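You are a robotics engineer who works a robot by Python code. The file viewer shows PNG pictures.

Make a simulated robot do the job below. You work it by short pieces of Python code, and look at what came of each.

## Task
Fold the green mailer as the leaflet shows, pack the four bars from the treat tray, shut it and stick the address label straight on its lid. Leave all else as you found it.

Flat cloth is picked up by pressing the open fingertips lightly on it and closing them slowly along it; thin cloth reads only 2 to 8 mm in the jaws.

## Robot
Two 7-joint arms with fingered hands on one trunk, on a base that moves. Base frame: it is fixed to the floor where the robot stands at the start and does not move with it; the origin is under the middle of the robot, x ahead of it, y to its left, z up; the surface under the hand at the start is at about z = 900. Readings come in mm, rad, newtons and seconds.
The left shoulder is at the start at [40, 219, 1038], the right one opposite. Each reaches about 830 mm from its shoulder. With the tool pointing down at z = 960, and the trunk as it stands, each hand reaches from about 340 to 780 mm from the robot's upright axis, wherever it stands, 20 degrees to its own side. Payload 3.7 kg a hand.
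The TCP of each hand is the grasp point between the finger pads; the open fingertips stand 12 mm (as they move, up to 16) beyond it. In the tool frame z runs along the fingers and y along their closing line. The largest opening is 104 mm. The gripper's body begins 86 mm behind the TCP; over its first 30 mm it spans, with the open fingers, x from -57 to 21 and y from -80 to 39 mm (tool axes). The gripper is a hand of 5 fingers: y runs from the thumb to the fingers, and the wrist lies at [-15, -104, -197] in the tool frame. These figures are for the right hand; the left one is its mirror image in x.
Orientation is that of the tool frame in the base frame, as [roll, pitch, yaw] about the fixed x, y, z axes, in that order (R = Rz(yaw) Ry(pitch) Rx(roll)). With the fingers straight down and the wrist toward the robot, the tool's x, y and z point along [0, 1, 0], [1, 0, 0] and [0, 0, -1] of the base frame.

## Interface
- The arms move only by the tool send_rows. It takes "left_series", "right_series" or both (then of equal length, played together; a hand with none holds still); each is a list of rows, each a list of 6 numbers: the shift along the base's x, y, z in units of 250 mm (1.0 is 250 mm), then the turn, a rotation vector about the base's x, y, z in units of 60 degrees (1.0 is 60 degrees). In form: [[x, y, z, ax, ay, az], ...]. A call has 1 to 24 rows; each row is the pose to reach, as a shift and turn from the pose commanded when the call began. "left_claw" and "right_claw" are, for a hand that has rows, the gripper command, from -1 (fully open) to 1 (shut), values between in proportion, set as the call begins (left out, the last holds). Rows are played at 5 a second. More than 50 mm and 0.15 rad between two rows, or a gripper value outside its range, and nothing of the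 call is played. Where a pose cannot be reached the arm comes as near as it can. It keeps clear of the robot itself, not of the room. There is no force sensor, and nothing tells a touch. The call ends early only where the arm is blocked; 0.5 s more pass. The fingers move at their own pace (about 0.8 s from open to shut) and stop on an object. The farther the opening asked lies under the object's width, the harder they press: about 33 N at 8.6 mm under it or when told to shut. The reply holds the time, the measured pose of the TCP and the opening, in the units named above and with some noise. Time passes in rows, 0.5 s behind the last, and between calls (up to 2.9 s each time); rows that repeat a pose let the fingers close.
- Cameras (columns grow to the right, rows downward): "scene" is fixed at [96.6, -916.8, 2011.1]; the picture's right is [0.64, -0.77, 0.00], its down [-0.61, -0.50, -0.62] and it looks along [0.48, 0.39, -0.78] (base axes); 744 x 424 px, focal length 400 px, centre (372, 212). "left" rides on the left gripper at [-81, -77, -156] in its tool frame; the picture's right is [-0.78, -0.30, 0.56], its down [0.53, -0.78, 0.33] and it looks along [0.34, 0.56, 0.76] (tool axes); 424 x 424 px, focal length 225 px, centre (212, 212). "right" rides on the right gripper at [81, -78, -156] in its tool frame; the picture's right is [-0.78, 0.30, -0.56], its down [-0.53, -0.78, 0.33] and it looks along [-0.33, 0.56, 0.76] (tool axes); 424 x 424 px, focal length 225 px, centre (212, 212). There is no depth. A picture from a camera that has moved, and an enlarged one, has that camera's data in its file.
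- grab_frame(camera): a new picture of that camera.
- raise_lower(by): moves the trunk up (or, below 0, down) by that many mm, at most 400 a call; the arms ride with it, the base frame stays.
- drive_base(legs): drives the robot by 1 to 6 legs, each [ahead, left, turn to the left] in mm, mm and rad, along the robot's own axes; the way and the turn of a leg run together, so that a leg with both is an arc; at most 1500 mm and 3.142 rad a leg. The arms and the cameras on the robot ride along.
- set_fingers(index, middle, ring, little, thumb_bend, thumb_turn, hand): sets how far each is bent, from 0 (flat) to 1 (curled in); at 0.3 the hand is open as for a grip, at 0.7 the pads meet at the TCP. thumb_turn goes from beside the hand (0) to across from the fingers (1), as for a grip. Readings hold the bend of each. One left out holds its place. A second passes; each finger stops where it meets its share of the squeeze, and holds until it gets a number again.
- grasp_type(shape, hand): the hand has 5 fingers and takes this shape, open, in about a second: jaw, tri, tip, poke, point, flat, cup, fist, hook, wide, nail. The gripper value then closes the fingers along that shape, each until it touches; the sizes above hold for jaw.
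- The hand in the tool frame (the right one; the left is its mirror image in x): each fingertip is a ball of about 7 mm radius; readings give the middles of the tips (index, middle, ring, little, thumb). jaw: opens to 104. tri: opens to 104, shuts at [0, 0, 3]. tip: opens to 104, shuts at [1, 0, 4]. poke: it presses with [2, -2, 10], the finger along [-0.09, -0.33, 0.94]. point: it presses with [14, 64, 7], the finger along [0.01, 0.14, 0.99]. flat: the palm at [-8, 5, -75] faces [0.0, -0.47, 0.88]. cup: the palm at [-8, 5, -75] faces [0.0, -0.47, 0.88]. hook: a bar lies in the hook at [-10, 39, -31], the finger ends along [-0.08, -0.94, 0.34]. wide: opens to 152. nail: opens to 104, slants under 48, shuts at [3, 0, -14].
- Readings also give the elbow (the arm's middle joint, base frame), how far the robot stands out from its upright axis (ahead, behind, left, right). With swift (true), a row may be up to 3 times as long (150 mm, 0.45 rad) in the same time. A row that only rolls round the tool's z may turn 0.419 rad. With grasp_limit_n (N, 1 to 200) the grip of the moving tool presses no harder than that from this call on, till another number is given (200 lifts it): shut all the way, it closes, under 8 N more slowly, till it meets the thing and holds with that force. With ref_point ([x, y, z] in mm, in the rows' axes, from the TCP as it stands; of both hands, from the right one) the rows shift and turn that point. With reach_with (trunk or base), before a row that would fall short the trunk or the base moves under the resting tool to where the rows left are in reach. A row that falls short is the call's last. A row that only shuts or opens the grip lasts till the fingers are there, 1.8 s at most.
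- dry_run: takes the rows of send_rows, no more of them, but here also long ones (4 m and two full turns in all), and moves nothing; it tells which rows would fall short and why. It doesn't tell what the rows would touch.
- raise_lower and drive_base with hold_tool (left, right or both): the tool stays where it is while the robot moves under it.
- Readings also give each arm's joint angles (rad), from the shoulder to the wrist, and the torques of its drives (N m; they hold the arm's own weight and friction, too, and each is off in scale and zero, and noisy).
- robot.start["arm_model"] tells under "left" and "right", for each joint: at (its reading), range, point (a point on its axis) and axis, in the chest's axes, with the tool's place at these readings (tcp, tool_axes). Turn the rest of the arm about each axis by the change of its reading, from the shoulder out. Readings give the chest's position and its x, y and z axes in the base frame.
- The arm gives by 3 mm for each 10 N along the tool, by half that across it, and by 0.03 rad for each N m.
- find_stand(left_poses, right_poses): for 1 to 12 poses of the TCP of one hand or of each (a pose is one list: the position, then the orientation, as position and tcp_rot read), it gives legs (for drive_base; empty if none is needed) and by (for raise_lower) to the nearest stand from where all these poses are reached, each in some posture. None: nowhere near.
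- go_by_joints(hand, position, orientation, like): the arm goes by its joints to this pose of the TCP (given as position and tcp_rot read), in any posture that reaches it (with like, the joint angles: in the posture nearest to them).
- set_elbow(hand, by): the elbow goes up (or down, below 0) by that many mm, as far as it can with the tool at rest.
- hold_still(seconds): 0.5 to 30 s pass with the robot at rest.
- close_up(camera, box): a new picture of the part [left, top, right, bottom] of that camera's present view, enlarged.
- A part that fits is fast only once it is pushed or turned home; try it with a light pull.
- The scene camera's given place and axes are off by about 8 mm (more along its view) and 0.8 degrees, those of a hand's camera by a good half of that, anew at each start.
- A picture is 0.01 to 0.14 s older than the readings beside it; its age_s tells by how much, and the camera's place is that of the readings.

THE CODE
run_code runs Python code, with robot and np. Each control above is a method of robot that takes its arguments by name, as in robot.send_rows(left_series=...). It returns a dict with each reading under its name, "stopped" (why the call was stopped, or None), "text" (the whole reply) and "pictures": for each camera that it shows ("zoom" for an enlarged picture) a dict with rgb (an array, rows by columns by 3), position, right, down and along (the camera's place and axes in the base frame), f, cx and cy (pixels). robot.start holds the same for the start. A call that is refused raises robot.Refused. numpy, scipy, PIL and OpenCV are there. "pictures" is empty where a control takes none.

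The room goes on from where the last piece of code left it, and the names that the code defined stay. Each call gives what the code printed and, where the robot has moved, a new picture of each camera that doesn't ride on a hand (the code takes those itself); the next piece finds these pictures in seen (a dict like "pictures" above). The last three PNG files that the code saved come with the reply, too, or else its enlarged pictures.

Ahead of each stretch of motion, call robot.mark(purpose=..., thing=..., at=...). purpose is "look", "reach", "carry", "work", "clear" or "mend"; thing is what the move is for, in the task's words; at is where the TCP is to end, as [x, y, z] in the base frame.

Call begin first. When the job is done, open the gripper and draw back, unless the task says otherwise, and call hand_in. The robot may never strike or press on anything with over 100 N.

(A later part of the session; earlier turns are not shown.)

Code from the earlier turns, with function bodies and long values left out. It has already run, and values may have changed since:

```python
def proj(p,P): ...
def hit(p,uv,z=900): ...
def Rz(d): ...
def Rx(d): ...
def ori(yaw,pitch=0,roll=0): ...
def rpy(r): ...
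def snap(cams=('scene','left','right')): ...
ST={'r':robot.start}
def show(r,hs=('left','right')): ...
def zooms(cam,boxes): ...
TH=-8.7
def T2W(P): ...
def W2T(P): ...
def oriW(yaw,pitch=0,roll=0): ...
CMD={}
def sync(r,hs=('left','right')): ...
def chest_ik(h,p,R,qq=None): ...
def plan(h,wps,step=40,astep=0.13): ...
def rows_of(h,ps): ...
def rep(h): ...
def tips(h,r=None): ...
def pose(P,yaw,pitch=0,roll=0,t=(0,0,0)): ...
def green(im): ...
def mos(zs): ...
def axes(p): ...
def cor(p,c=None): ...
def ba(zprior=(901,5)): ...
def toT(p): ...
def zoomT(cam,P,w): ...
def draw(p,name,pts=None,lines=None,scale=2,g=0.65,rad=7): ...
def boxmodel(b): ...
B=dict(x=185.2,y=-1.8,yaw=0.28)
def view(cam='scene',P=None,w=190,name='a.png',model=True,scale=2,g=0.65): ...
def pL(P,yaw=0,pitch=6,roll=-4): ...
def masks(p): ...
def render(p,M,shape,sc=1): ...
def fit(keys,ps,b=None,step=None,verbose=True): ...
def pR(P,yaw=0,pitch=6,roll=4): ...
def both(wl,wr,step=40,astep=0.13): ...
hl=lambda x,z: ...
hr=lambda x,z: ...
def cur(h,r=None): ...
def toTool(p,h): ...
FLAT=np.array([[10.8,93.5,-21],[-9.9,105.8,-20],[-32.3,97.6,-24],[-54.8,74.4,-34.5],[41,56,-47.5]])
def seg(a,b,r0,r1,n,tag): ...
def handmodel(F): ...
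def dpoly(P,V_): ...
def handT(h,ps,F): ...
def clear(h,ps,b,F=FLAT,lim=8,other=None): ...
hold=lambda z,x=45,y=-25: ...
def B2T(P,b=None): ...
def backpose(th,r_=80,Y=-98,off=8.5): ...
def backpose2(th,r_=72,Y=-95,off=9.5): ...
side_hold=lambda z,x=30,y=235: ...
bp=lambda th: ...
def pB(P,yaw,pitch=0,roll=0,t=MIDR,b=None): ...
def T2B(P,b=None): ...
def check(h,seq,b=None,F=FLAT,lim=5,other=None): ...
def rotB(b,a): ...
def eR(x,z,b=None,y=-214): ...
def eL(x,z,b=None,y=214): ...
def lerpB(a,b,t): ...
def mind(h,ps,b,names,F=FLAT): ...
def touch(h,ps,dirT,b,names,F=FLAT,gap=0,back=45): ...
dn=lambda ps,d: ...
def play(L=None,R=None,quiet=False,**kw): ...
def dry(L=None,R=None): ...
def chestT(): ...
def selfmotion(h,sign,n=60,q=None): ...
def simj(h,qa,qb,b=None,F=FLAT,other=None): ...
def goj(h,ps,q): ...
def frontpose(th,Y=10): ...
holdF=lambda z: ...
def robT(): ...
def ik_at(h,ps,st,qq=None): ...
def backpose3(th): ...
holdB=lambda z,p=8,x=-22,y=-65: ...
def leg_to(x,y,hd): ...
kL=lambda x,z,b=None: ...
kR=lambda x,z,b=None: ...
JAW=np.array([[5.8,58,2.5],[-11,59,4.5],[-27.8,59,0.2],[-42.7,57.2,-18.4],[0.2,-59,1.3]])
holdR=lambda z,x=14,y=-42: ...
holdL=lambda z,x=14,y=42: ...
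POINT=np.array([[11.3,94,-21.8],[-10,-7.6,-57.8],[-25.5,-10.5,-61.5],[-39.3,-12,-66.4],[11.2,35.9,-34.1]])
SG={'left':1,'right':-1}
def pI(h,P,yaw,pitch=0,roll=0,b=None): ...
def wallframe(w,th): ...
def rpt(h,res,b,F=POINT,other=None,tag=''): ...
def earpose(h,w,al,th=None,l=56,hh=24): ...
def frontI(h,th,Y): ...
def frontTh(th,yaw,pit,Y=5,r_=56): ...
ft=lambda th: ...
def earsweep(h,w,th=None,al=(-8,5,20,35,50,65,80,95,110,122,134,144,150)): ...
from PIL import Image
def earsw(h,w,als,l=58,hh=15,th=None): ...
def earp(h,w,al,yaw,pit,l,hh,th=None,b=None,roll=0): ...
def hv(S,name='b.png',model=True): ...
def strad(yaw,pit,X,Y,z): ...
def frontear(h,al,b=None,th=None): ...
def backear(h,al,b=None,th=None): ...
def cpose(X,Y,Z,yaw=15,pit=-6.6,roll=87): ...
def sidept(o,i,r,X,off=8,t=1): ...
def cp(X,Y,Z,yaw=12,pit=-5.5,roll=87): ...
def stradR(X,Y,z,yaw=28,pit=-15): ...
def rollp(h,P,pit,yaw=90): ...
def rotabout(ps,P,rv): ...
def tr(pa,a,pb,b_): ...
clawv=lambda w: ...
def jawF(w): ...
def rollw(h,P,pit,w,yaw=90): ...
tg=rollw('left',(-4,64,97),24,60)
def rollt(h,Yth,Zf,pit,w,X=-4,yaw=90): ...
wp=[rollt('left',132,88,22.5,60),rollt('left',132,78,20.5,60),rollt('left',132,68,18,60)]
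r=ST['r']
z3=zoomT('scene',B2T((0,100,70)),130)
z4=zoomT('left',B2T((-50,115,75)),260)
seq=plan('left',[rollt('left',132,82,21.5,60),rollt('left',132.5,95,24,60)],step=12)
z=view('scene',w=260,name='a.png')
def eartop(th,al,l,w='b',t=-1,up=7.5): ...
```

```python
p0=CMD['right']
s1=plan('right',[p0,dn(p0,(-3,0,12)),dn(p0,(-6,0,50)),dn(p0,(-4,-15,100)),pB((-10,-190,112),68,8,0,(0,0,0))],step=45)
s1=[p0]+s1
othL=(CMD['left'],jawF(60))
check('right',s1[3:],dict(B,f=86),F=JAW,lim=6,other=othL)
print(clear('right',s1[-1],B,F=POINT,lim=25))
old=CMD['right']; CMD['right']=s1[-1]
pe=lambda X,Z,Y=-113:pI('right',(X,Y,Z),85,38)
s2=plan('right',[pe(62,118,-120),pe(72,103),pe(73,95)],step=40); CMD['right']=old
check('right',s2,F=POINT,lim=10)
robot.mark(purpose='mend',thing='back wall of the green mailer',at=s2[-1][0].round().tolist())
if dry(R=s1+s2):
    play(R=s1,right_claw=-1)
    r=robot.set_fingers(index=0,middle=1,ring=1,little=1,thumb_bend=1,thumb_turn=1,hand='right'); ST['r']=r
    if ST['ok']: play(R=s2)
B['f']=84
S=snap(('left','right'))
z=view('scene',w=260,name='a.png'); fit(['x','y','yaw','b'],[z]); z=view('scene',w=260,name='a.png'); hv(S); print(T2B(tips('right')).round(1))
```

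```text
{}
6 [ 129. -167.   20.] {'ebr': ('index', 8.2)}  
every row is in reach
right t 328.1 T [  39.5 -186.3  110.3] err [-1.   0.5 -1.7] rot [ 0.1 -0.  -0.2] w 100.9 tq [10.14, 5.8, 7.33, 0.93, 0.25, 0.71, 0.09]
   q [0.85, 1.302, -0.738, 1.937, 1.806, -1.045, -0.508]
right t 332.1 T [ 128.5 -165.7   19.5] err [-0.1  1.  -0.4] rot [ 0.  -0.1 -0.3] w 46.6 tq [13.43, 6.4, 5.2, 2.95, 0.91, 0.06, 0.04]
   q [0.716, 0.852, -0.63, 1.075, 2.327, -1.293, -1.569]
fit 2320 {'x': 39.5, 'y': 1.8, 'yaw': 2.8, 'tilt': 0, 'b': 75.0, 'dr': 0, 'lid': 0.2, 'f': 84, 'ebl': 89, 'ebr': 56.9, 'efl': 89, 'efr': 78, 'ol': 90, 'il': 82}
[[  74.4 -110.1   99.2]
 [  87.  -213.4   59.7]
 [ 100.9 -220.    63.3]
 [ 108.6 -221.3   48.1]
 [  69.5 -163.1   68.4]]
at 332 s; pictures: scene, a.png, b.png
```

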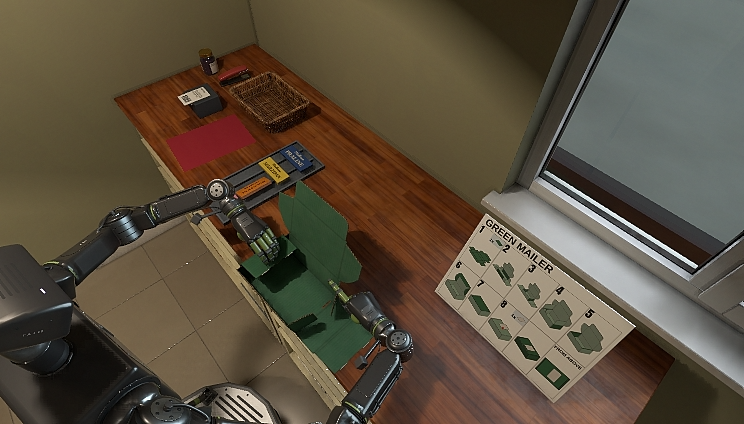

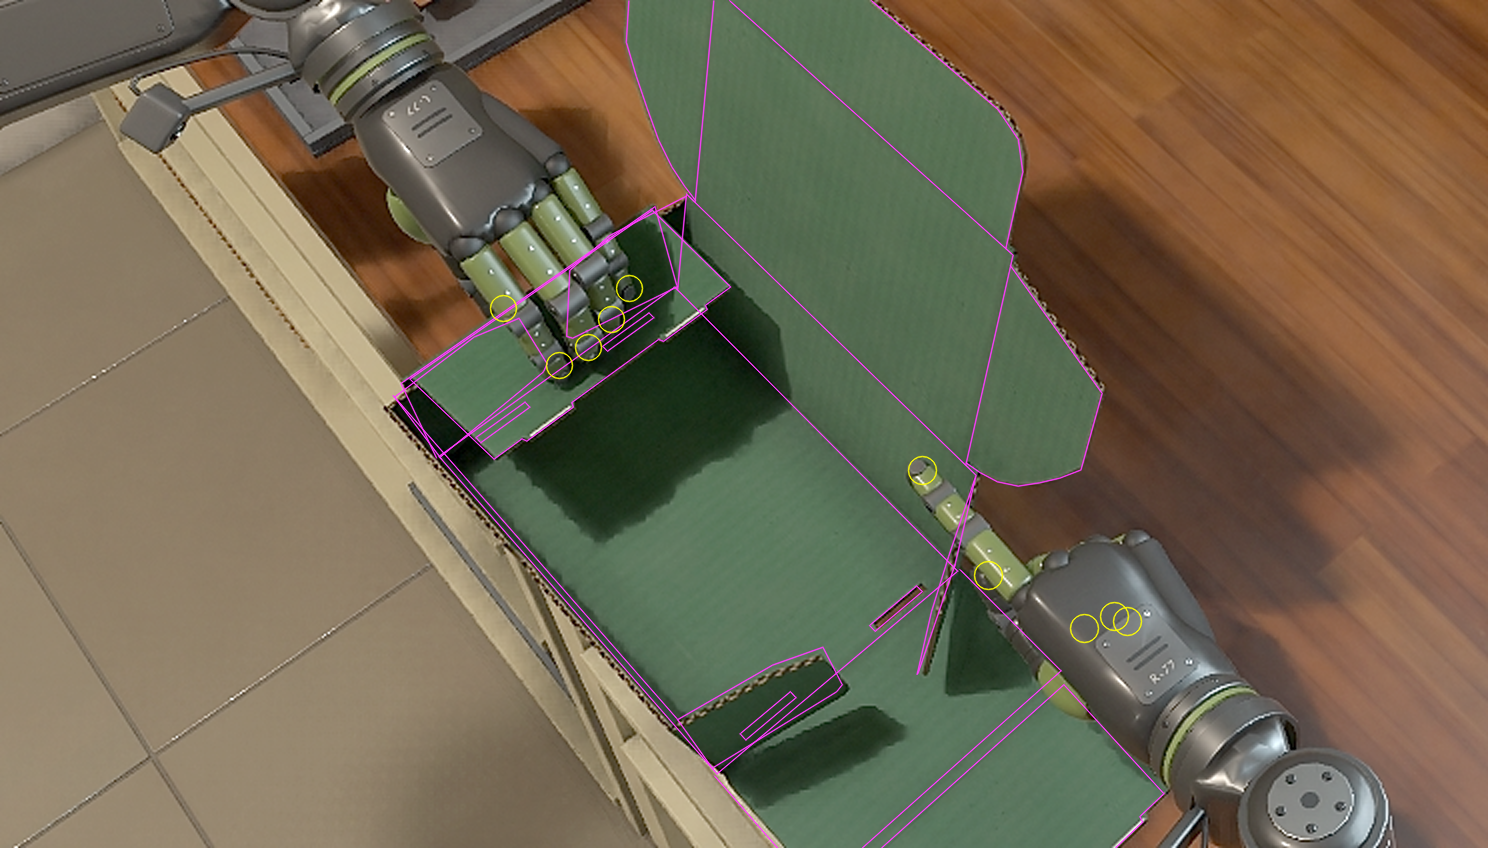

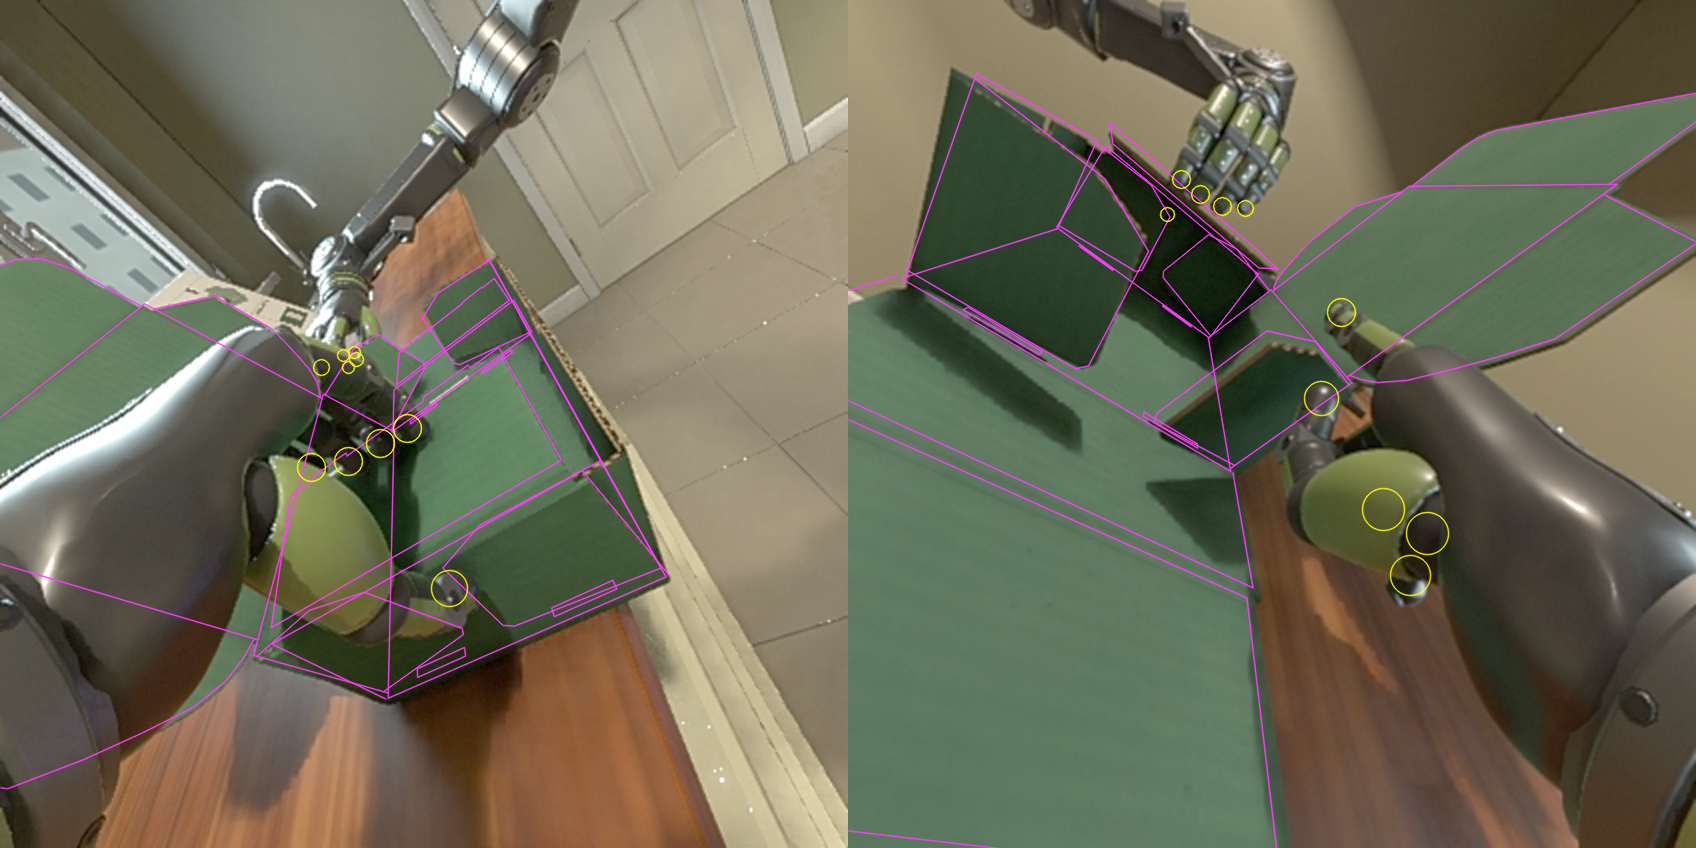

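```python
B['f']=79.5
tI=np.array(ST['r']['right_fingertips'][0])
pe=lambda X,Z,Y=-111:pB((X,Y,Z),85,38,0,tI)
seq=plan('right',[pe(74,88),pe(73,82),pe(68,79.5),pe(62,77.5),pe(56,75.5),pe(50,73.5),pe(45,71.5)],step=12)
robot.mark(purpose='mend',thing='back wall of the green mailer',at=seq[-1][0].round().tolist())
play(R=seq)
B['b']=87
S=snap(('left','right'))
z=view('scene',w=260,name='a.png'); fit(['x','y','yaw','b'],[z]); z=view('scene',w=260,name='a.png'); hv(S); print(T2B(tips('right')).round(1))
```

```text
right t 333.9 T [ 100.  -165.9   -2.6] err [0.8 2.1 5.6] rot [ 0.8 -0.2 -0.4] w 44.6 tq [7.47, 7.14, 1.99, 1.03, -1.24, -0.19, -0.16]
   q [0.592, 0.899, -0.616, 1.185, 2.382, -1.223, -1.614]
fit 2105 {'x': 41.6, 'y': 2.2, 'yaw': 2.7, 'tilt': 0, 'b': 91.3, 'dr': 0, 'lid': 0.2, 'f': 79.5, 'ebl': 89, 'ebr': 56.9, 'efl': 89, 'efr': 78, 'ol': 90, 'il': 82}
[[  45.2 -110.3   74.4]
 [  56.6 -213.    37.1]
 [  70.4 -219.6   40.6]
 [  81.5 -222.6   43.9]
 [  39.1 -162.8   46.4]]
at 334 s; pictures: scene, a.png, b.png
```

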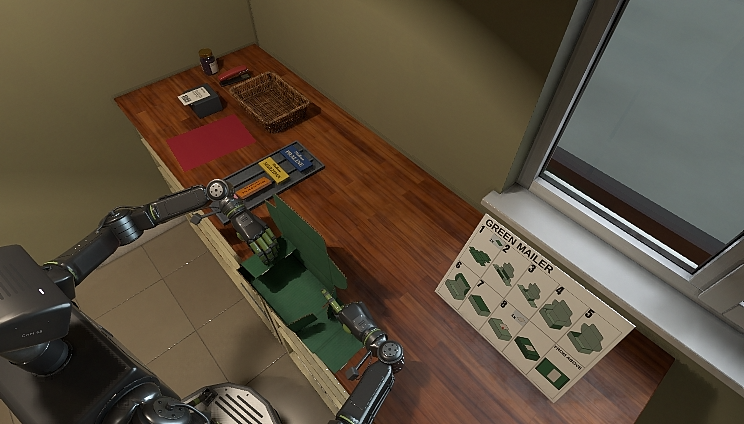

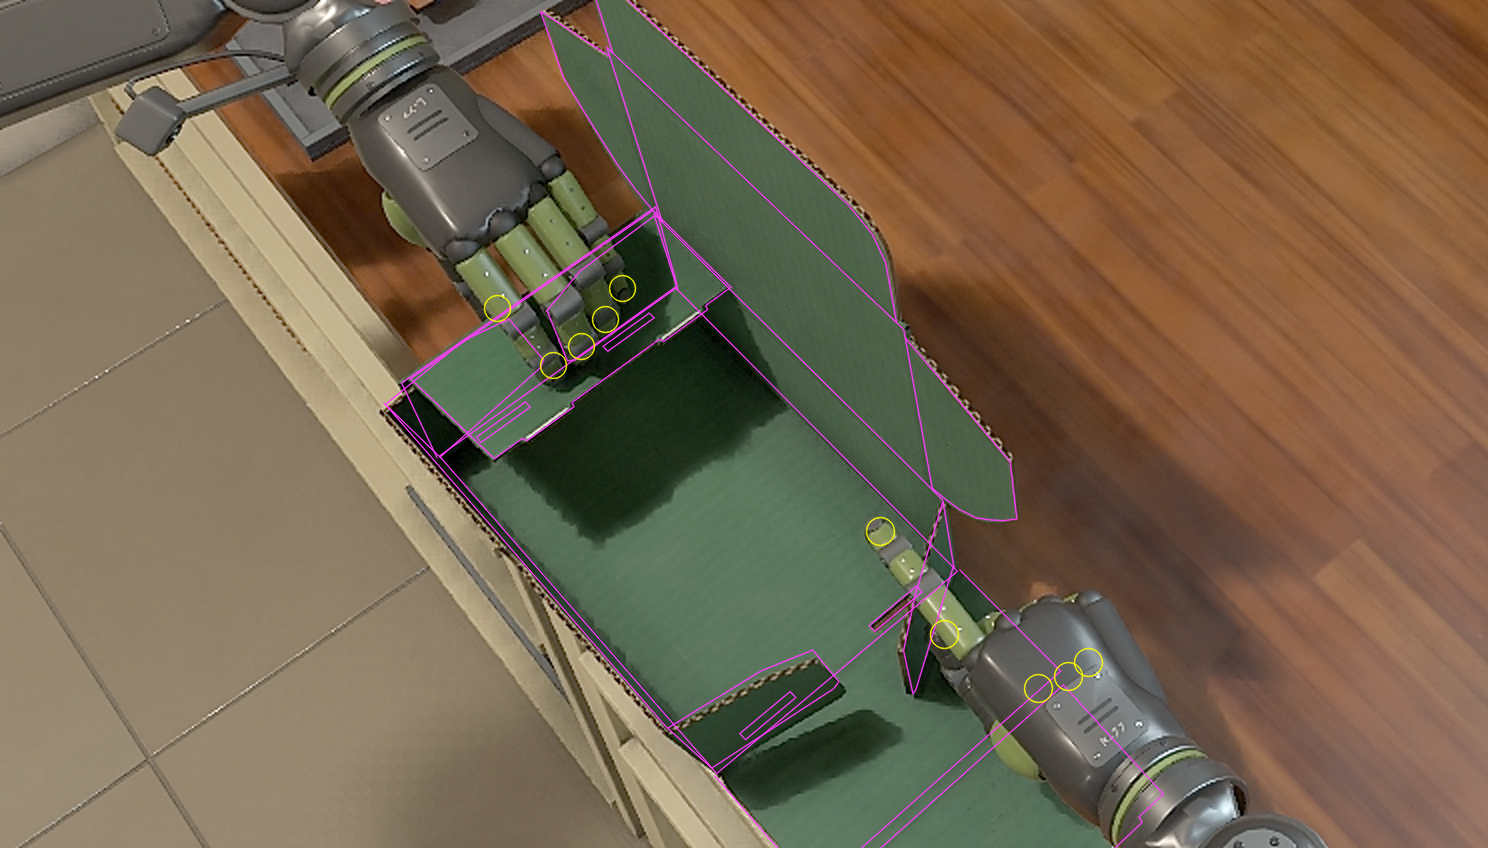

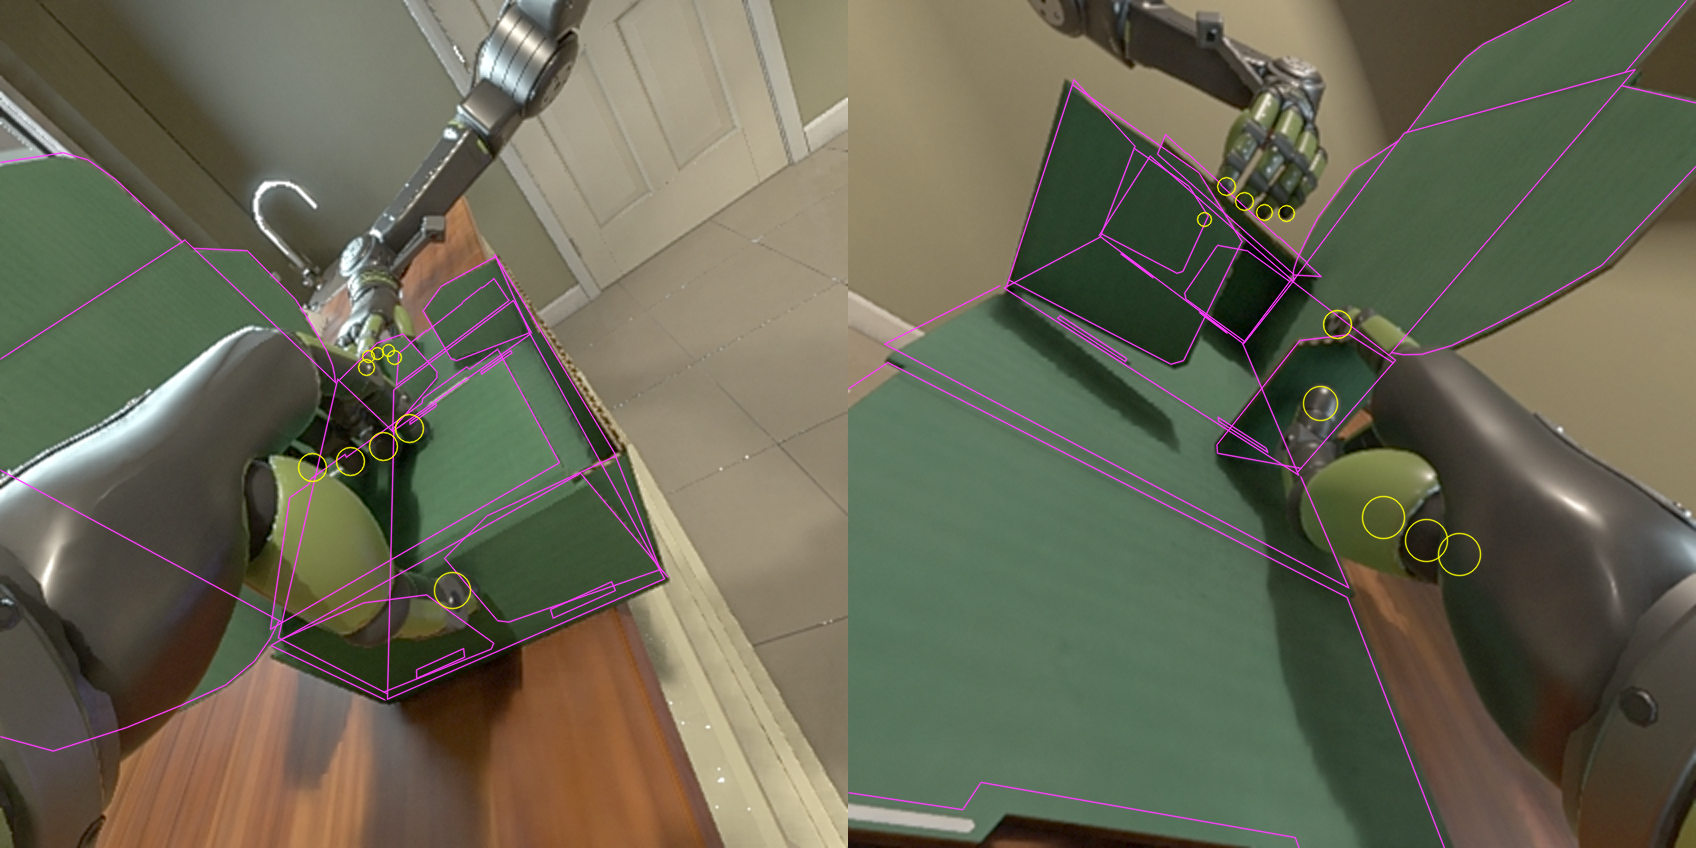

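```python
def err(h):
    r=ST['r']; return ((np.array(r[h+'_position'])-CMD[h][0])@Rz(TH))
robot.mark(purpose='work',thing='left inner wall of the green mailer',at=rollt('left',132,50,12,60)[0].round().tolist())
for wp in ([rollt('left',132,88,22.5,60),rollt('left',132,81,21,60)],[rollt('left',132,73,19,60),rollt('left',132,66,17.5,60)]):
    play(L=plan('left',wp,step=8))
    if err('left')[2]>6 or not ST['ok']: break
r=ST['r']; print(r['left_bend']); print(T2B(tips('left')).round(1))
B.update(il=105)
z3=zoomT('scene',B2T((0,100,70)),130); draw(z3,'b.png',g=0.4,lines=[boxmodel(B)[k] for k in ('b','f','ol')])
z4=zoomT('left',B2T((-50,115,75)),260); draw(z4,'c.png',g=0.55,lines=[boxmodel(B)[k] for k in ('ol','f')]);
```

```text
left t 335.0 T [22.1 99.6 77.1] err [ 0.1 -0.3  2.2] rot [-0.1  0.1  0.2] w 60.6 tq [15.21, 0.75, 5.43, 3.28, 0.81, 0.35, 0.15]
   q [1.126, 0.473, -1.042, 1.33, 1.998, -1.253, -1.121]
left t 336.0 T [20.9 99.1 66. ] err [-1.1  0.2  3.8] rot [-0.4 -0.1 -0.2] w 59.6 tq [13.71, 0.09, 4.37, 1.93, 0.35, 0.13, 0.06]
   q [1.138, 0.459, -1.073, 1.326, 1.953, -1.255, -1.108]
[0.47, 0.46, 0.47, 0.47, 0.47, 1.0]
[[-21.8  61.5  73.5]
 [ -5.4  60.4  73.9]
 [ 12.3  62.3  78.2]
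 [ 27.1  63.3  89. ]
 [-15.4 132.9  52.2]]
at 336 s; pictures: scene, b.png, c.png
```

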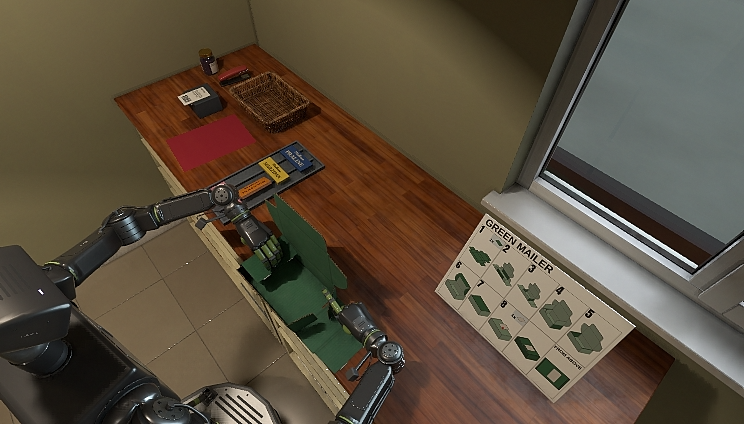

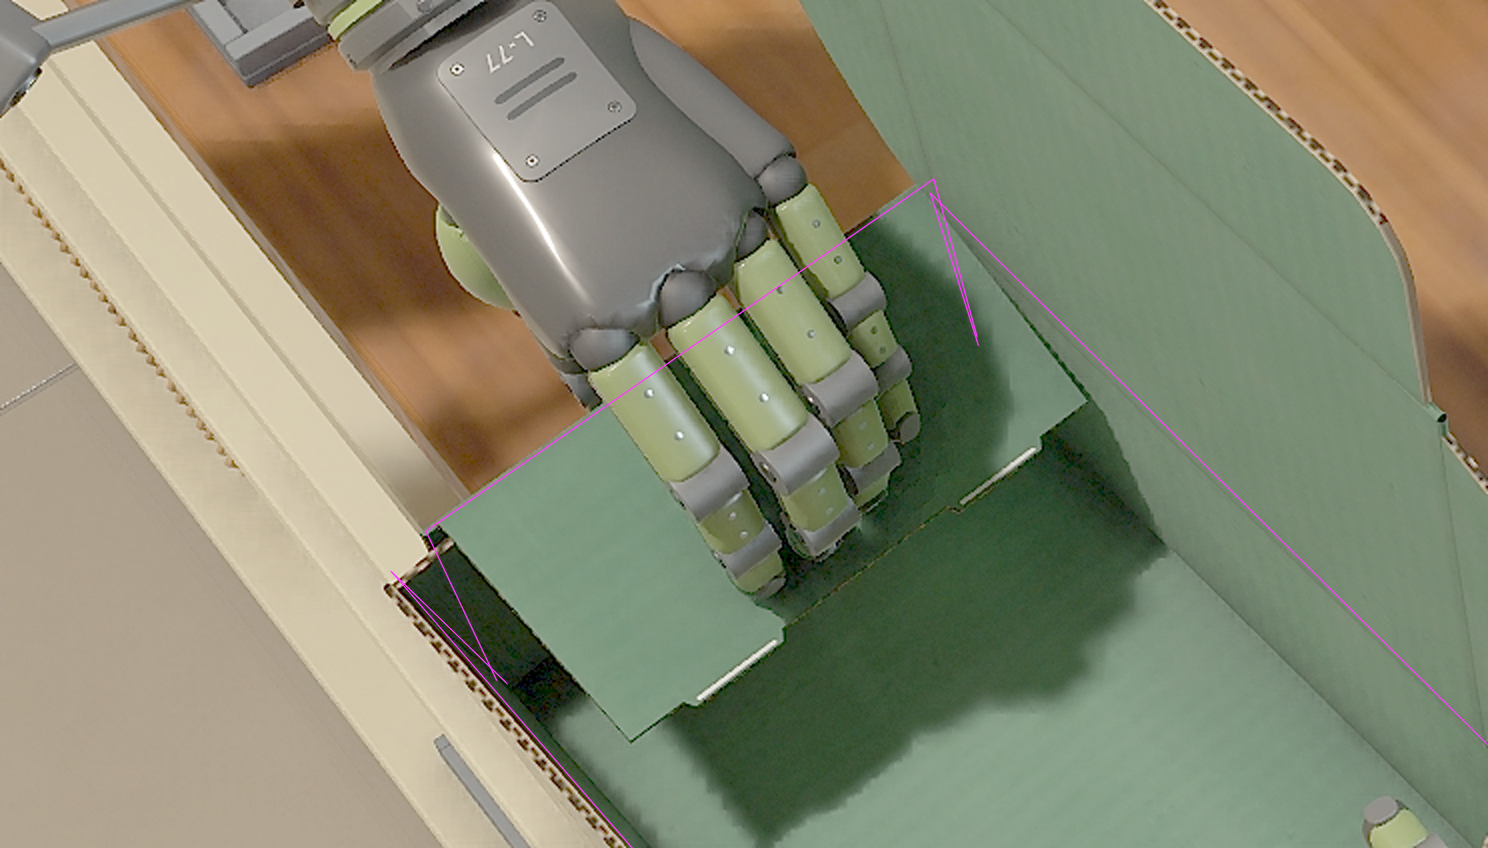

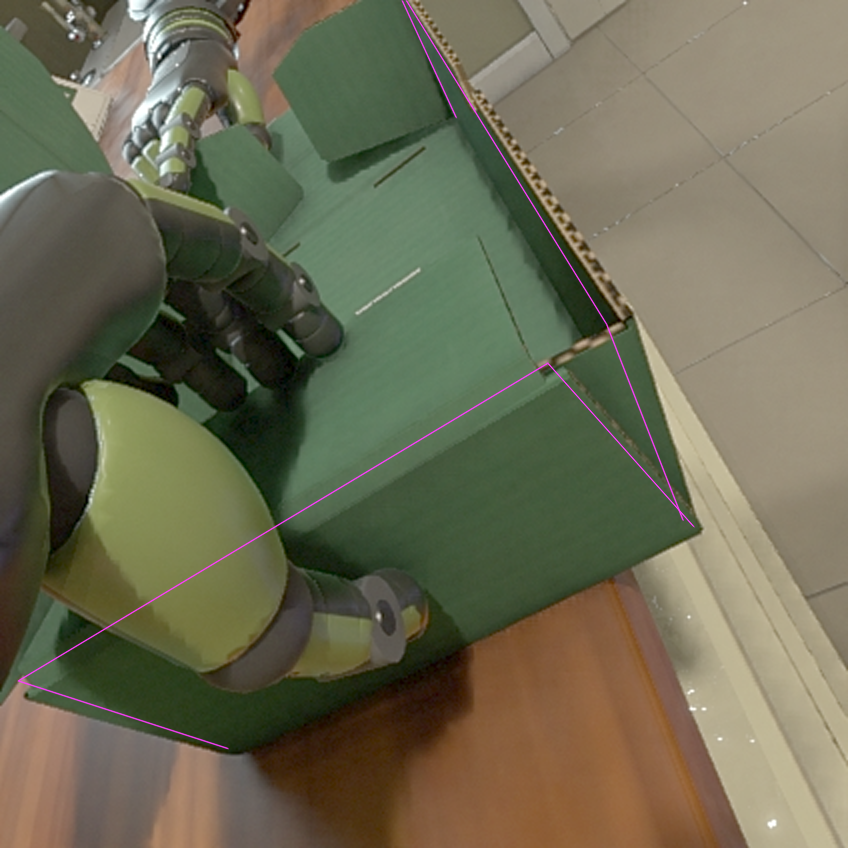

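```python
for wp in ([rollt('left',132,60,15.5,60),rollt('left',132,55,14,60)],[rollt('left',132,50,12,60),rollt('left',132,45,10,60)]):
    play(L=plan('left',wp,step=8))
    if err('left')[2]>6.5 or not ST['ok']: break
r=ST['r']; print(r['left_bend']); print(T2B(tips('left')).round(1))
B.update(il=120)
z3=zoomT('scene',B2T((0,100,70)),130); draw(z3,'b.png',g=0.4,lines=[boxmodel(B)[k] for k in ('b','f','ol')])
z4=zoomT('left',B2T((-60,115,75)),150); draw(z4,'c.png',g=0.55);
```

```text
left t 337.1 T [22.  95.8 59. ] err [-0.1 -2.2  5.5] rot [-0.7 -0.2 -0.4] w 61.0 tq [11.46, 0.5, 2.36, 1.17, -0.3, -0.31, 0.09]
   q [1.154, 0.449, -1.1, 1.333, 1.911, -1.255, -1.079]
left t 338.3 T [22.1 94.  56.5] err [ 0.  -3.2 10.3] rot [-1.2 -0.6 -0.3] w 60.8 tq [9.02, 1.28, -0.23, 0.56, -1.22, -1.01, 0.08]
   q [1.196, 0.44, -1.159, 1.34, 1.883, -1.241, -1.04]
[0.48, 0.46, 0.47, 0.47, 0.46, 1.0]
[[-20.7  55.8  60.1]
 [ -4.   53.8  60.8]
 [ 13.1  56.   64.8]
 [ 27.8  55.7  75.7]
 [-14.5 129.9  45.2]]
at 338 s; pictures: scene, b.png, c.png
```

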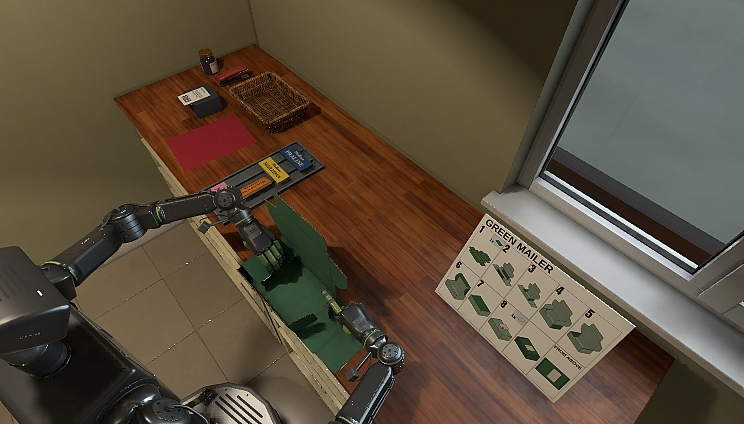

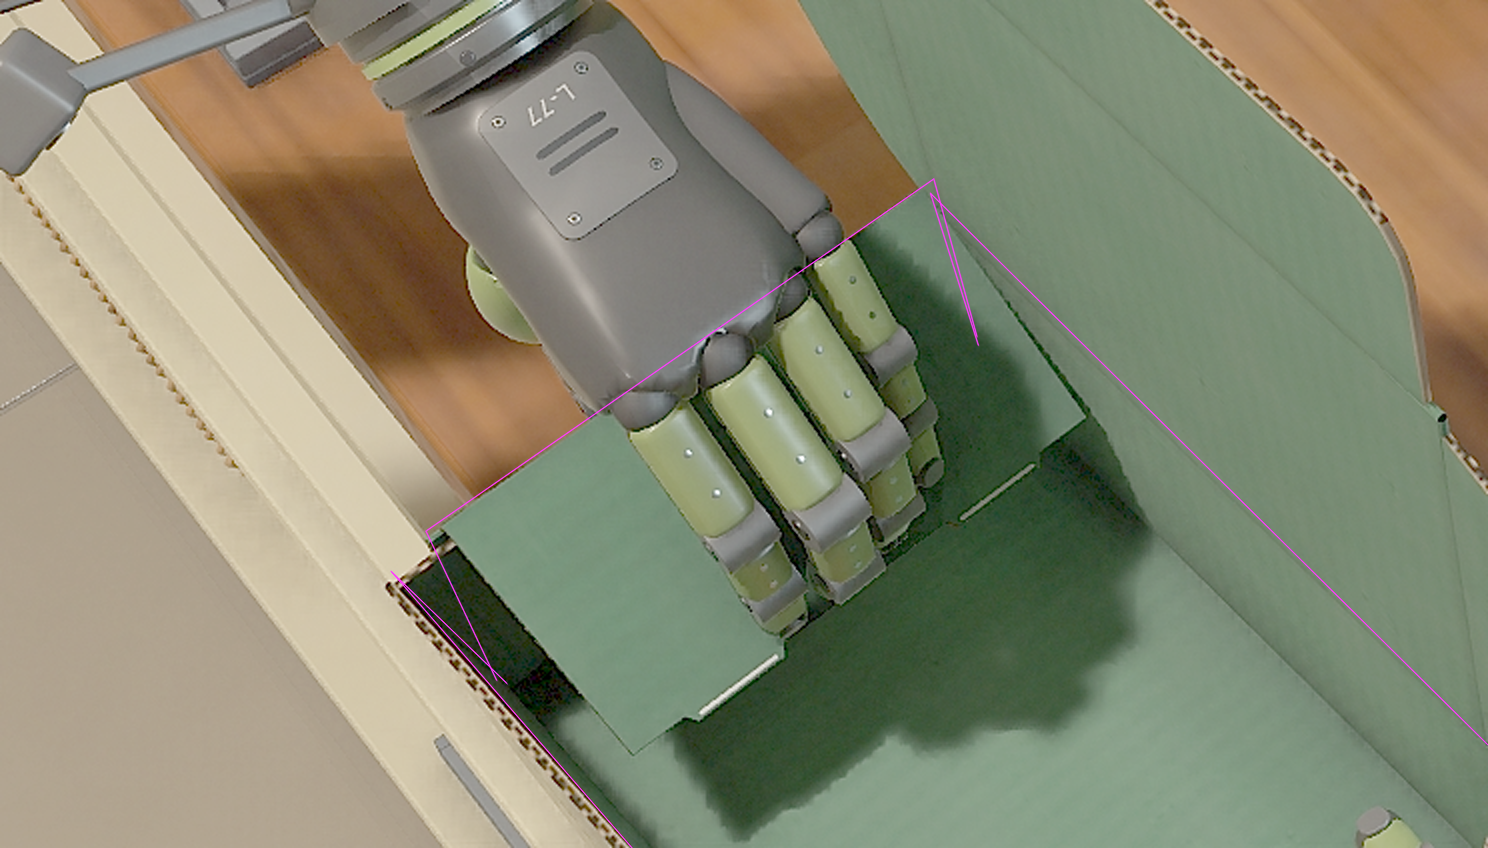

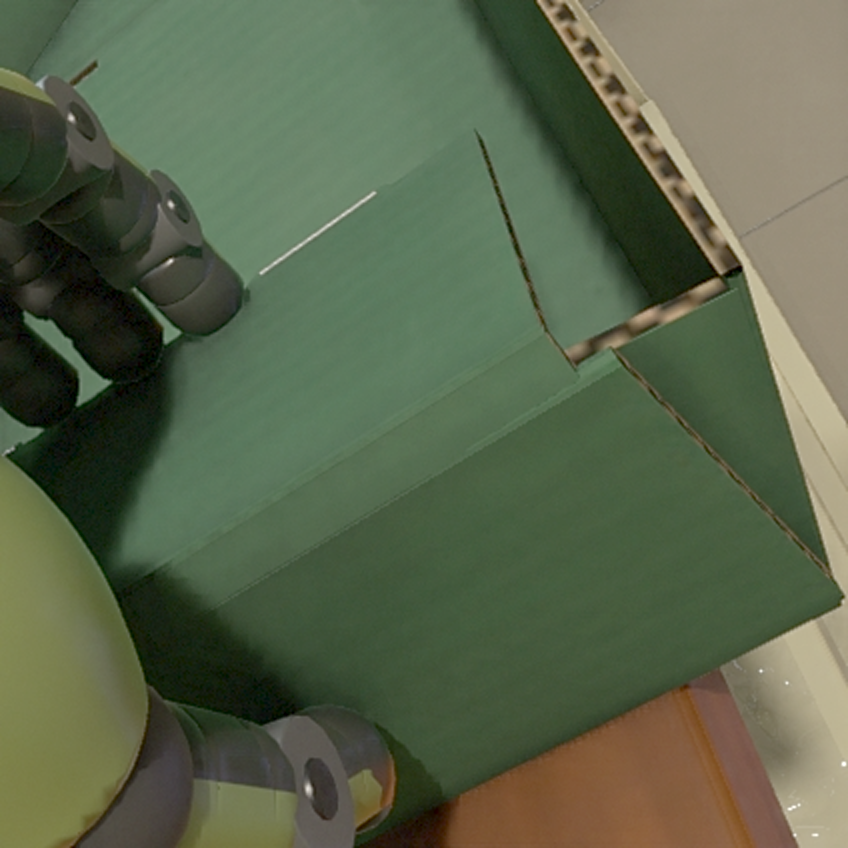

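```python
z5=zoomT('right',B2T((20,110,35)),90)
B.update(il=112,f=78.5)
draw(z5,'a.png',g=0.35)
draw(z5,'b.png',g=0.35,lines=[boxmodel(B)[k] for k in ('ebl','efl','base','ol')]);
```

```text
at 338 s; pictures: a.png, b.png
```

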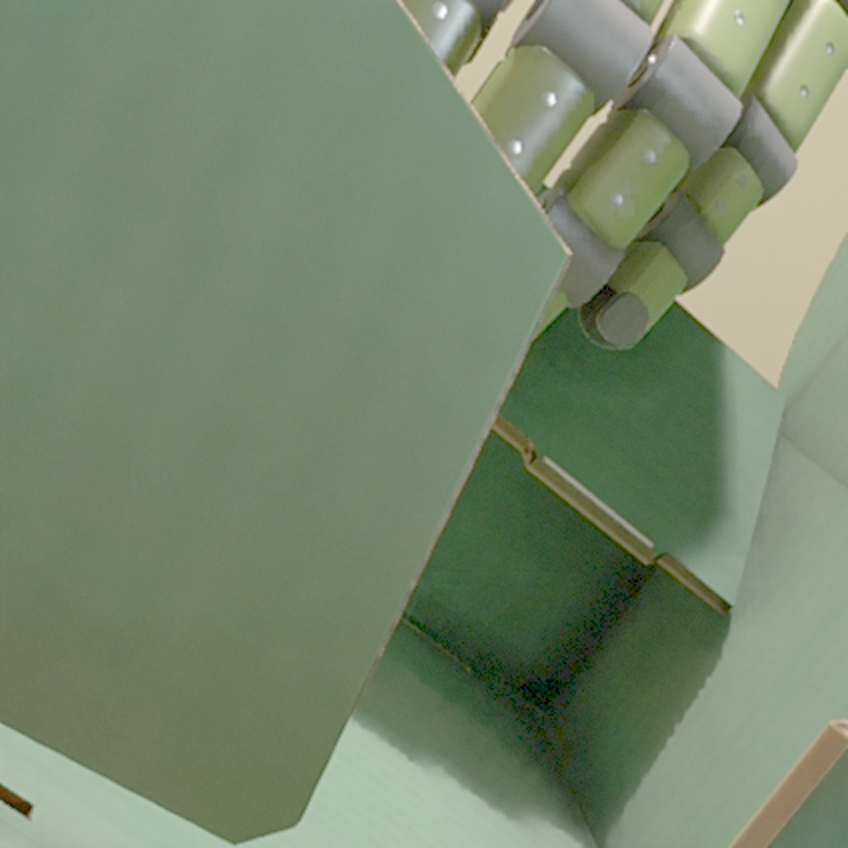

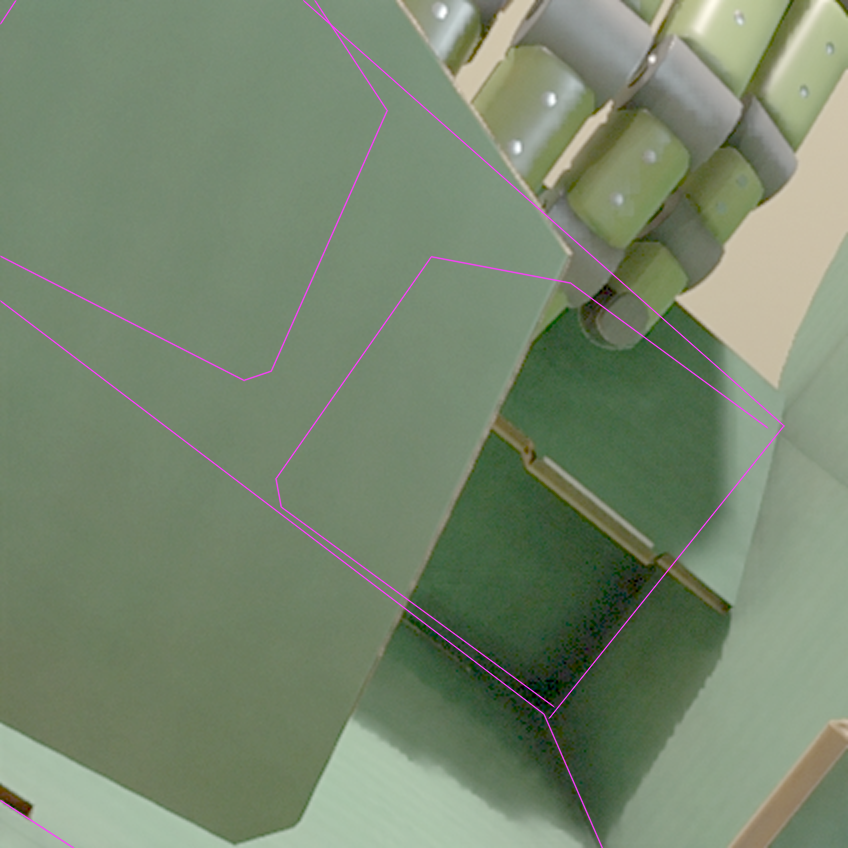

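```python
za=zoomT('scene',B2T((-72,115,78)),124); ia=draw(za,None,g=0.5)
zb=zoomT('left',B2T((-72,115,78)),71); ib=draw(zb,'b.png',g=0.6)
u,v=(proj(za,B2T((-72,115,78)))*2).astype(int); print(u,v)
Image.fromarray(ia[v-110:v+110,u-150:u+150]).resize((1200,880),Image.BICUBIC).save('a.png'); off=(u-150,v-110)
zc=zoomT('left',B2T((70,120,78)),100); draw(zc,'c.png',g=0.5);
```

```text
744 424
at 338 s; pictures: b.png, a.png, c.png
```

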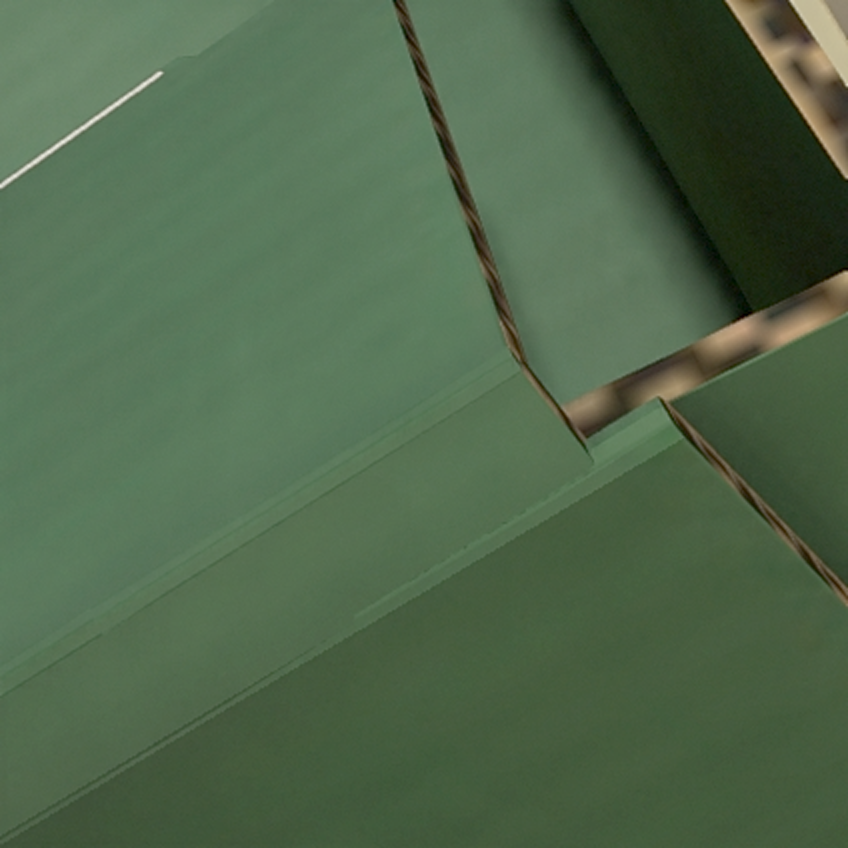

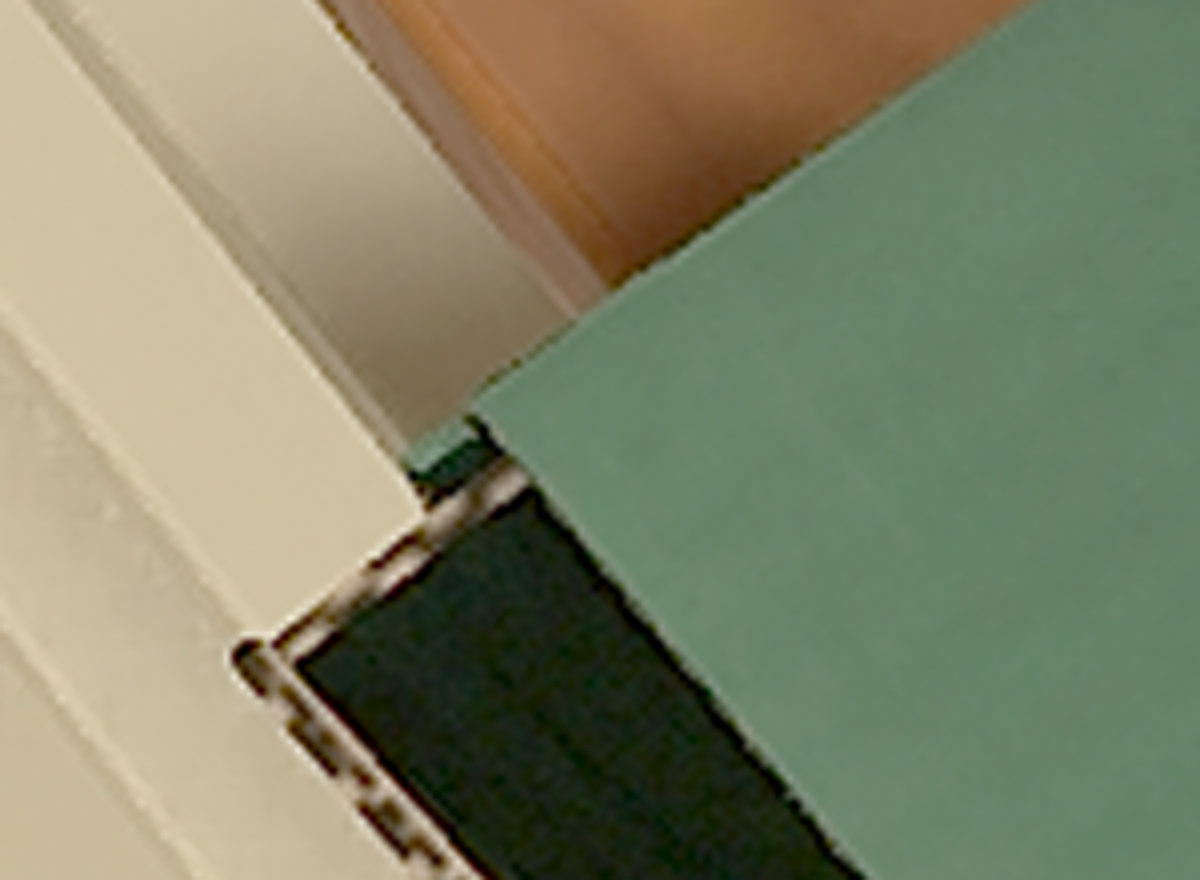

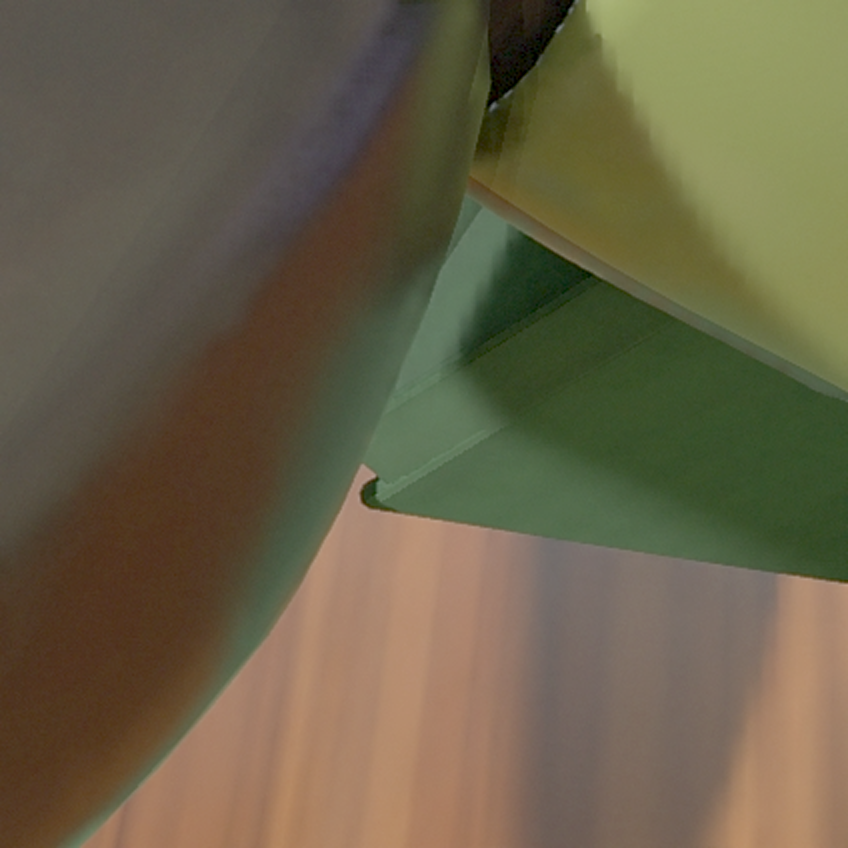

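```python
sc=lambda p:np.array(p)/4+off
print('2nd crease',tr(za,sc((470,402)),zb,(513,358)))
print('ol top end',tr(za,sc((410,458)),zb,(668,410)))
print('notch',tr(za,sc((468,422)),zb,(592,455)))
print('ear in',tr(za,sc((515,478)),zb,(572,420)))
for zz in (77,79): print('ear at wall',T2B(hit(za,sc((285,655))/2,zz)).round(1),T2B(hit(za,sc((515,478))/2,zz)).round(1))
print(T2B(zb['position']).round(), zb['f'])
```

```text
2nd crease (array([-78.1, 118.8,  83.9]), [0.9, 0.9])
ol top end (array([-82.3, 121.9,  78. ]), [1.1, 1.1])
notch (array([-78.1, 121.8,  77.8]), [1.0, 1.0])
ear in (array([-77.7, 117.9,  75.6]), [0.8, 0.8])
ear at wall [-94.2 116.1  77. ] [-77.2 117.1  77. ]
ear at wall [-94.5 114.7  79. ] [-77.5 115.7  79. ]
[-102.  200.  190.] 1344.3
at 338 s; pictures: none, as the robot has not moved
```

```python
LT=FLAT[3]; THF=FLAT[4]
def fp(X,Y,Z,yaw=80,pit=38,roll=0): return pB((X,Y,Z),yaw,pit,roll,LT)
Bu=dict(B,b=90,f=90,efr=76,ebr=57)
for yaw in (74,80,86):
    ps=fp(50,-114,82,yaw); q,e,er=chest_ik('right',*ps)
    print(yaw,T2B(W2T(FLAT@ps[1].T+ps[0])).round().tolist(),np.round(q,2),round(e)); print('   ',clear('right',ps,Bu,F=FLAT,lim=15,other=(CMD['left'],jawF(60))))
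    C,Rd,tg=handT('right',ps,FLAT); M=boxmodel(Bu)
    for k in ('efr','ebr'):
        d=dpoly(C,M[k])-Rd-0.8
        print('     ',k,{nm:(round(float(d[tg==nm].min()),1),T2B(C[tg==nm][d[tg==nm].argmin()]).round().tolist()) for nm in ('thumb','index','ring','little','palm')})
```

```text
74 [[-7.0, -73.0, 83.0], [16.0, -69.0, 90.0], [35.0, -84.0, 88.0], [50.0, -114.0, 82.0], [-48.0, -109.0, 81.0]] [ 0.27  1.1  -0.54  1.73  2.41 -0.7  -1.48] 0
    {'efr': ('thumb', -8.2), 'ebr': ('little', 0.3)}
      efr {'thumb': (-8.2, [-49.0, -129.0, 77.0]), 'index': (4.6, [-24.0, -130.0, 88.0]), 'ring': (27.9, [14.0, -143.0, 93.0]), 'little': (39.3, [33.0, -155.0, 86.0]), 'palm': (23.3, [-35.0, -167.0, 88.0])}
      ebr {'thumb': (53.9, [-49.0, -169.0, 69.0]), 'index': (44.3, [-28.0, -144.0, 89.0]), 'ring': (18.4, [14.0, -143.0, 93.0]), 'little': (0.3, [37.0, -144.0, 85.0]), 'palm': (26.6, [18.0, -192.0, 87.0])}
80 [[-11.0, -80.0, 83.0], [12.0, -73.0, 90.0], [32.0, -86.0, 88.0], [50.0, -114.0, 82.0], [-48.0, -120.0, 81.0]] [ 0.35  1.06 -0.56  1.62  2.41 -0.88 -1.51] 0
    {'efr': ('thumb', -4.9), 'ebr': ('little', -0.2)}
      efr {'thumb': (-4.9, [-48.0, -126.0, 80.0]), 'index': (5.9, [-20.0, -130.0, 87.0]), 'ring': (30.3, [20.0, -139.0, 92.0]), 'little': (43.0, [39.0, -150.0, 85.0]), 'palm': (31.0, [-29.0, -175.0, 88.0])}
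      ebr {'thumb': (49.9, [-42.0, -179.0, 69.0]), 'index': (39.5, [-24.0, -152.0, 89.0]), 'ring': (15.8, [18.0, -147.0, 93.0]), 'little': (-0.2, [41.0, -145.0, 85.0]), 'palm': (28.0, [9.0, -186.0, 94.0])}
86 [[-14.0, -86.0, 83.0], [8.0, -77.0, 90.0], [29.0, -88.0, 88.0], [50.0, -114.0, 82.0], [-47.0, -130.0, 81.0]] [ 0.44  1.01 -0.59  1.51  2.41 -1.05 -1.55] 0
    {'efr': ('thumb', -3.5), 'ebr': ('little', -0.6)}
      efr {'thumb': (-3.5, [-47.0, -130.0, 81.0]), 'index': (6.8, [-17.0, -130.0, 87.0]), 'ring': (32.4, [22.0, -142.0, 92.0]), 'little': (46.6, [43.0, -151.0, 85.0]), 'palm': (38.1, [-22.0, -183.0, 88.0])}
      ebr {'thumb': (46.3, [-37.0, -182.0, 70.0]), 'index': (35.2, [-19.0, -152.0, 88.0]), 'ring': (13.3, [22.0, -142.0, 92.0]), 'little': (-0.6, [45.0, -141.0, 84.0]), 'palm': (29.8, [17.0, -190.0, 94.0])}
at 338 s; pictures: none, as the robot has not moved
```

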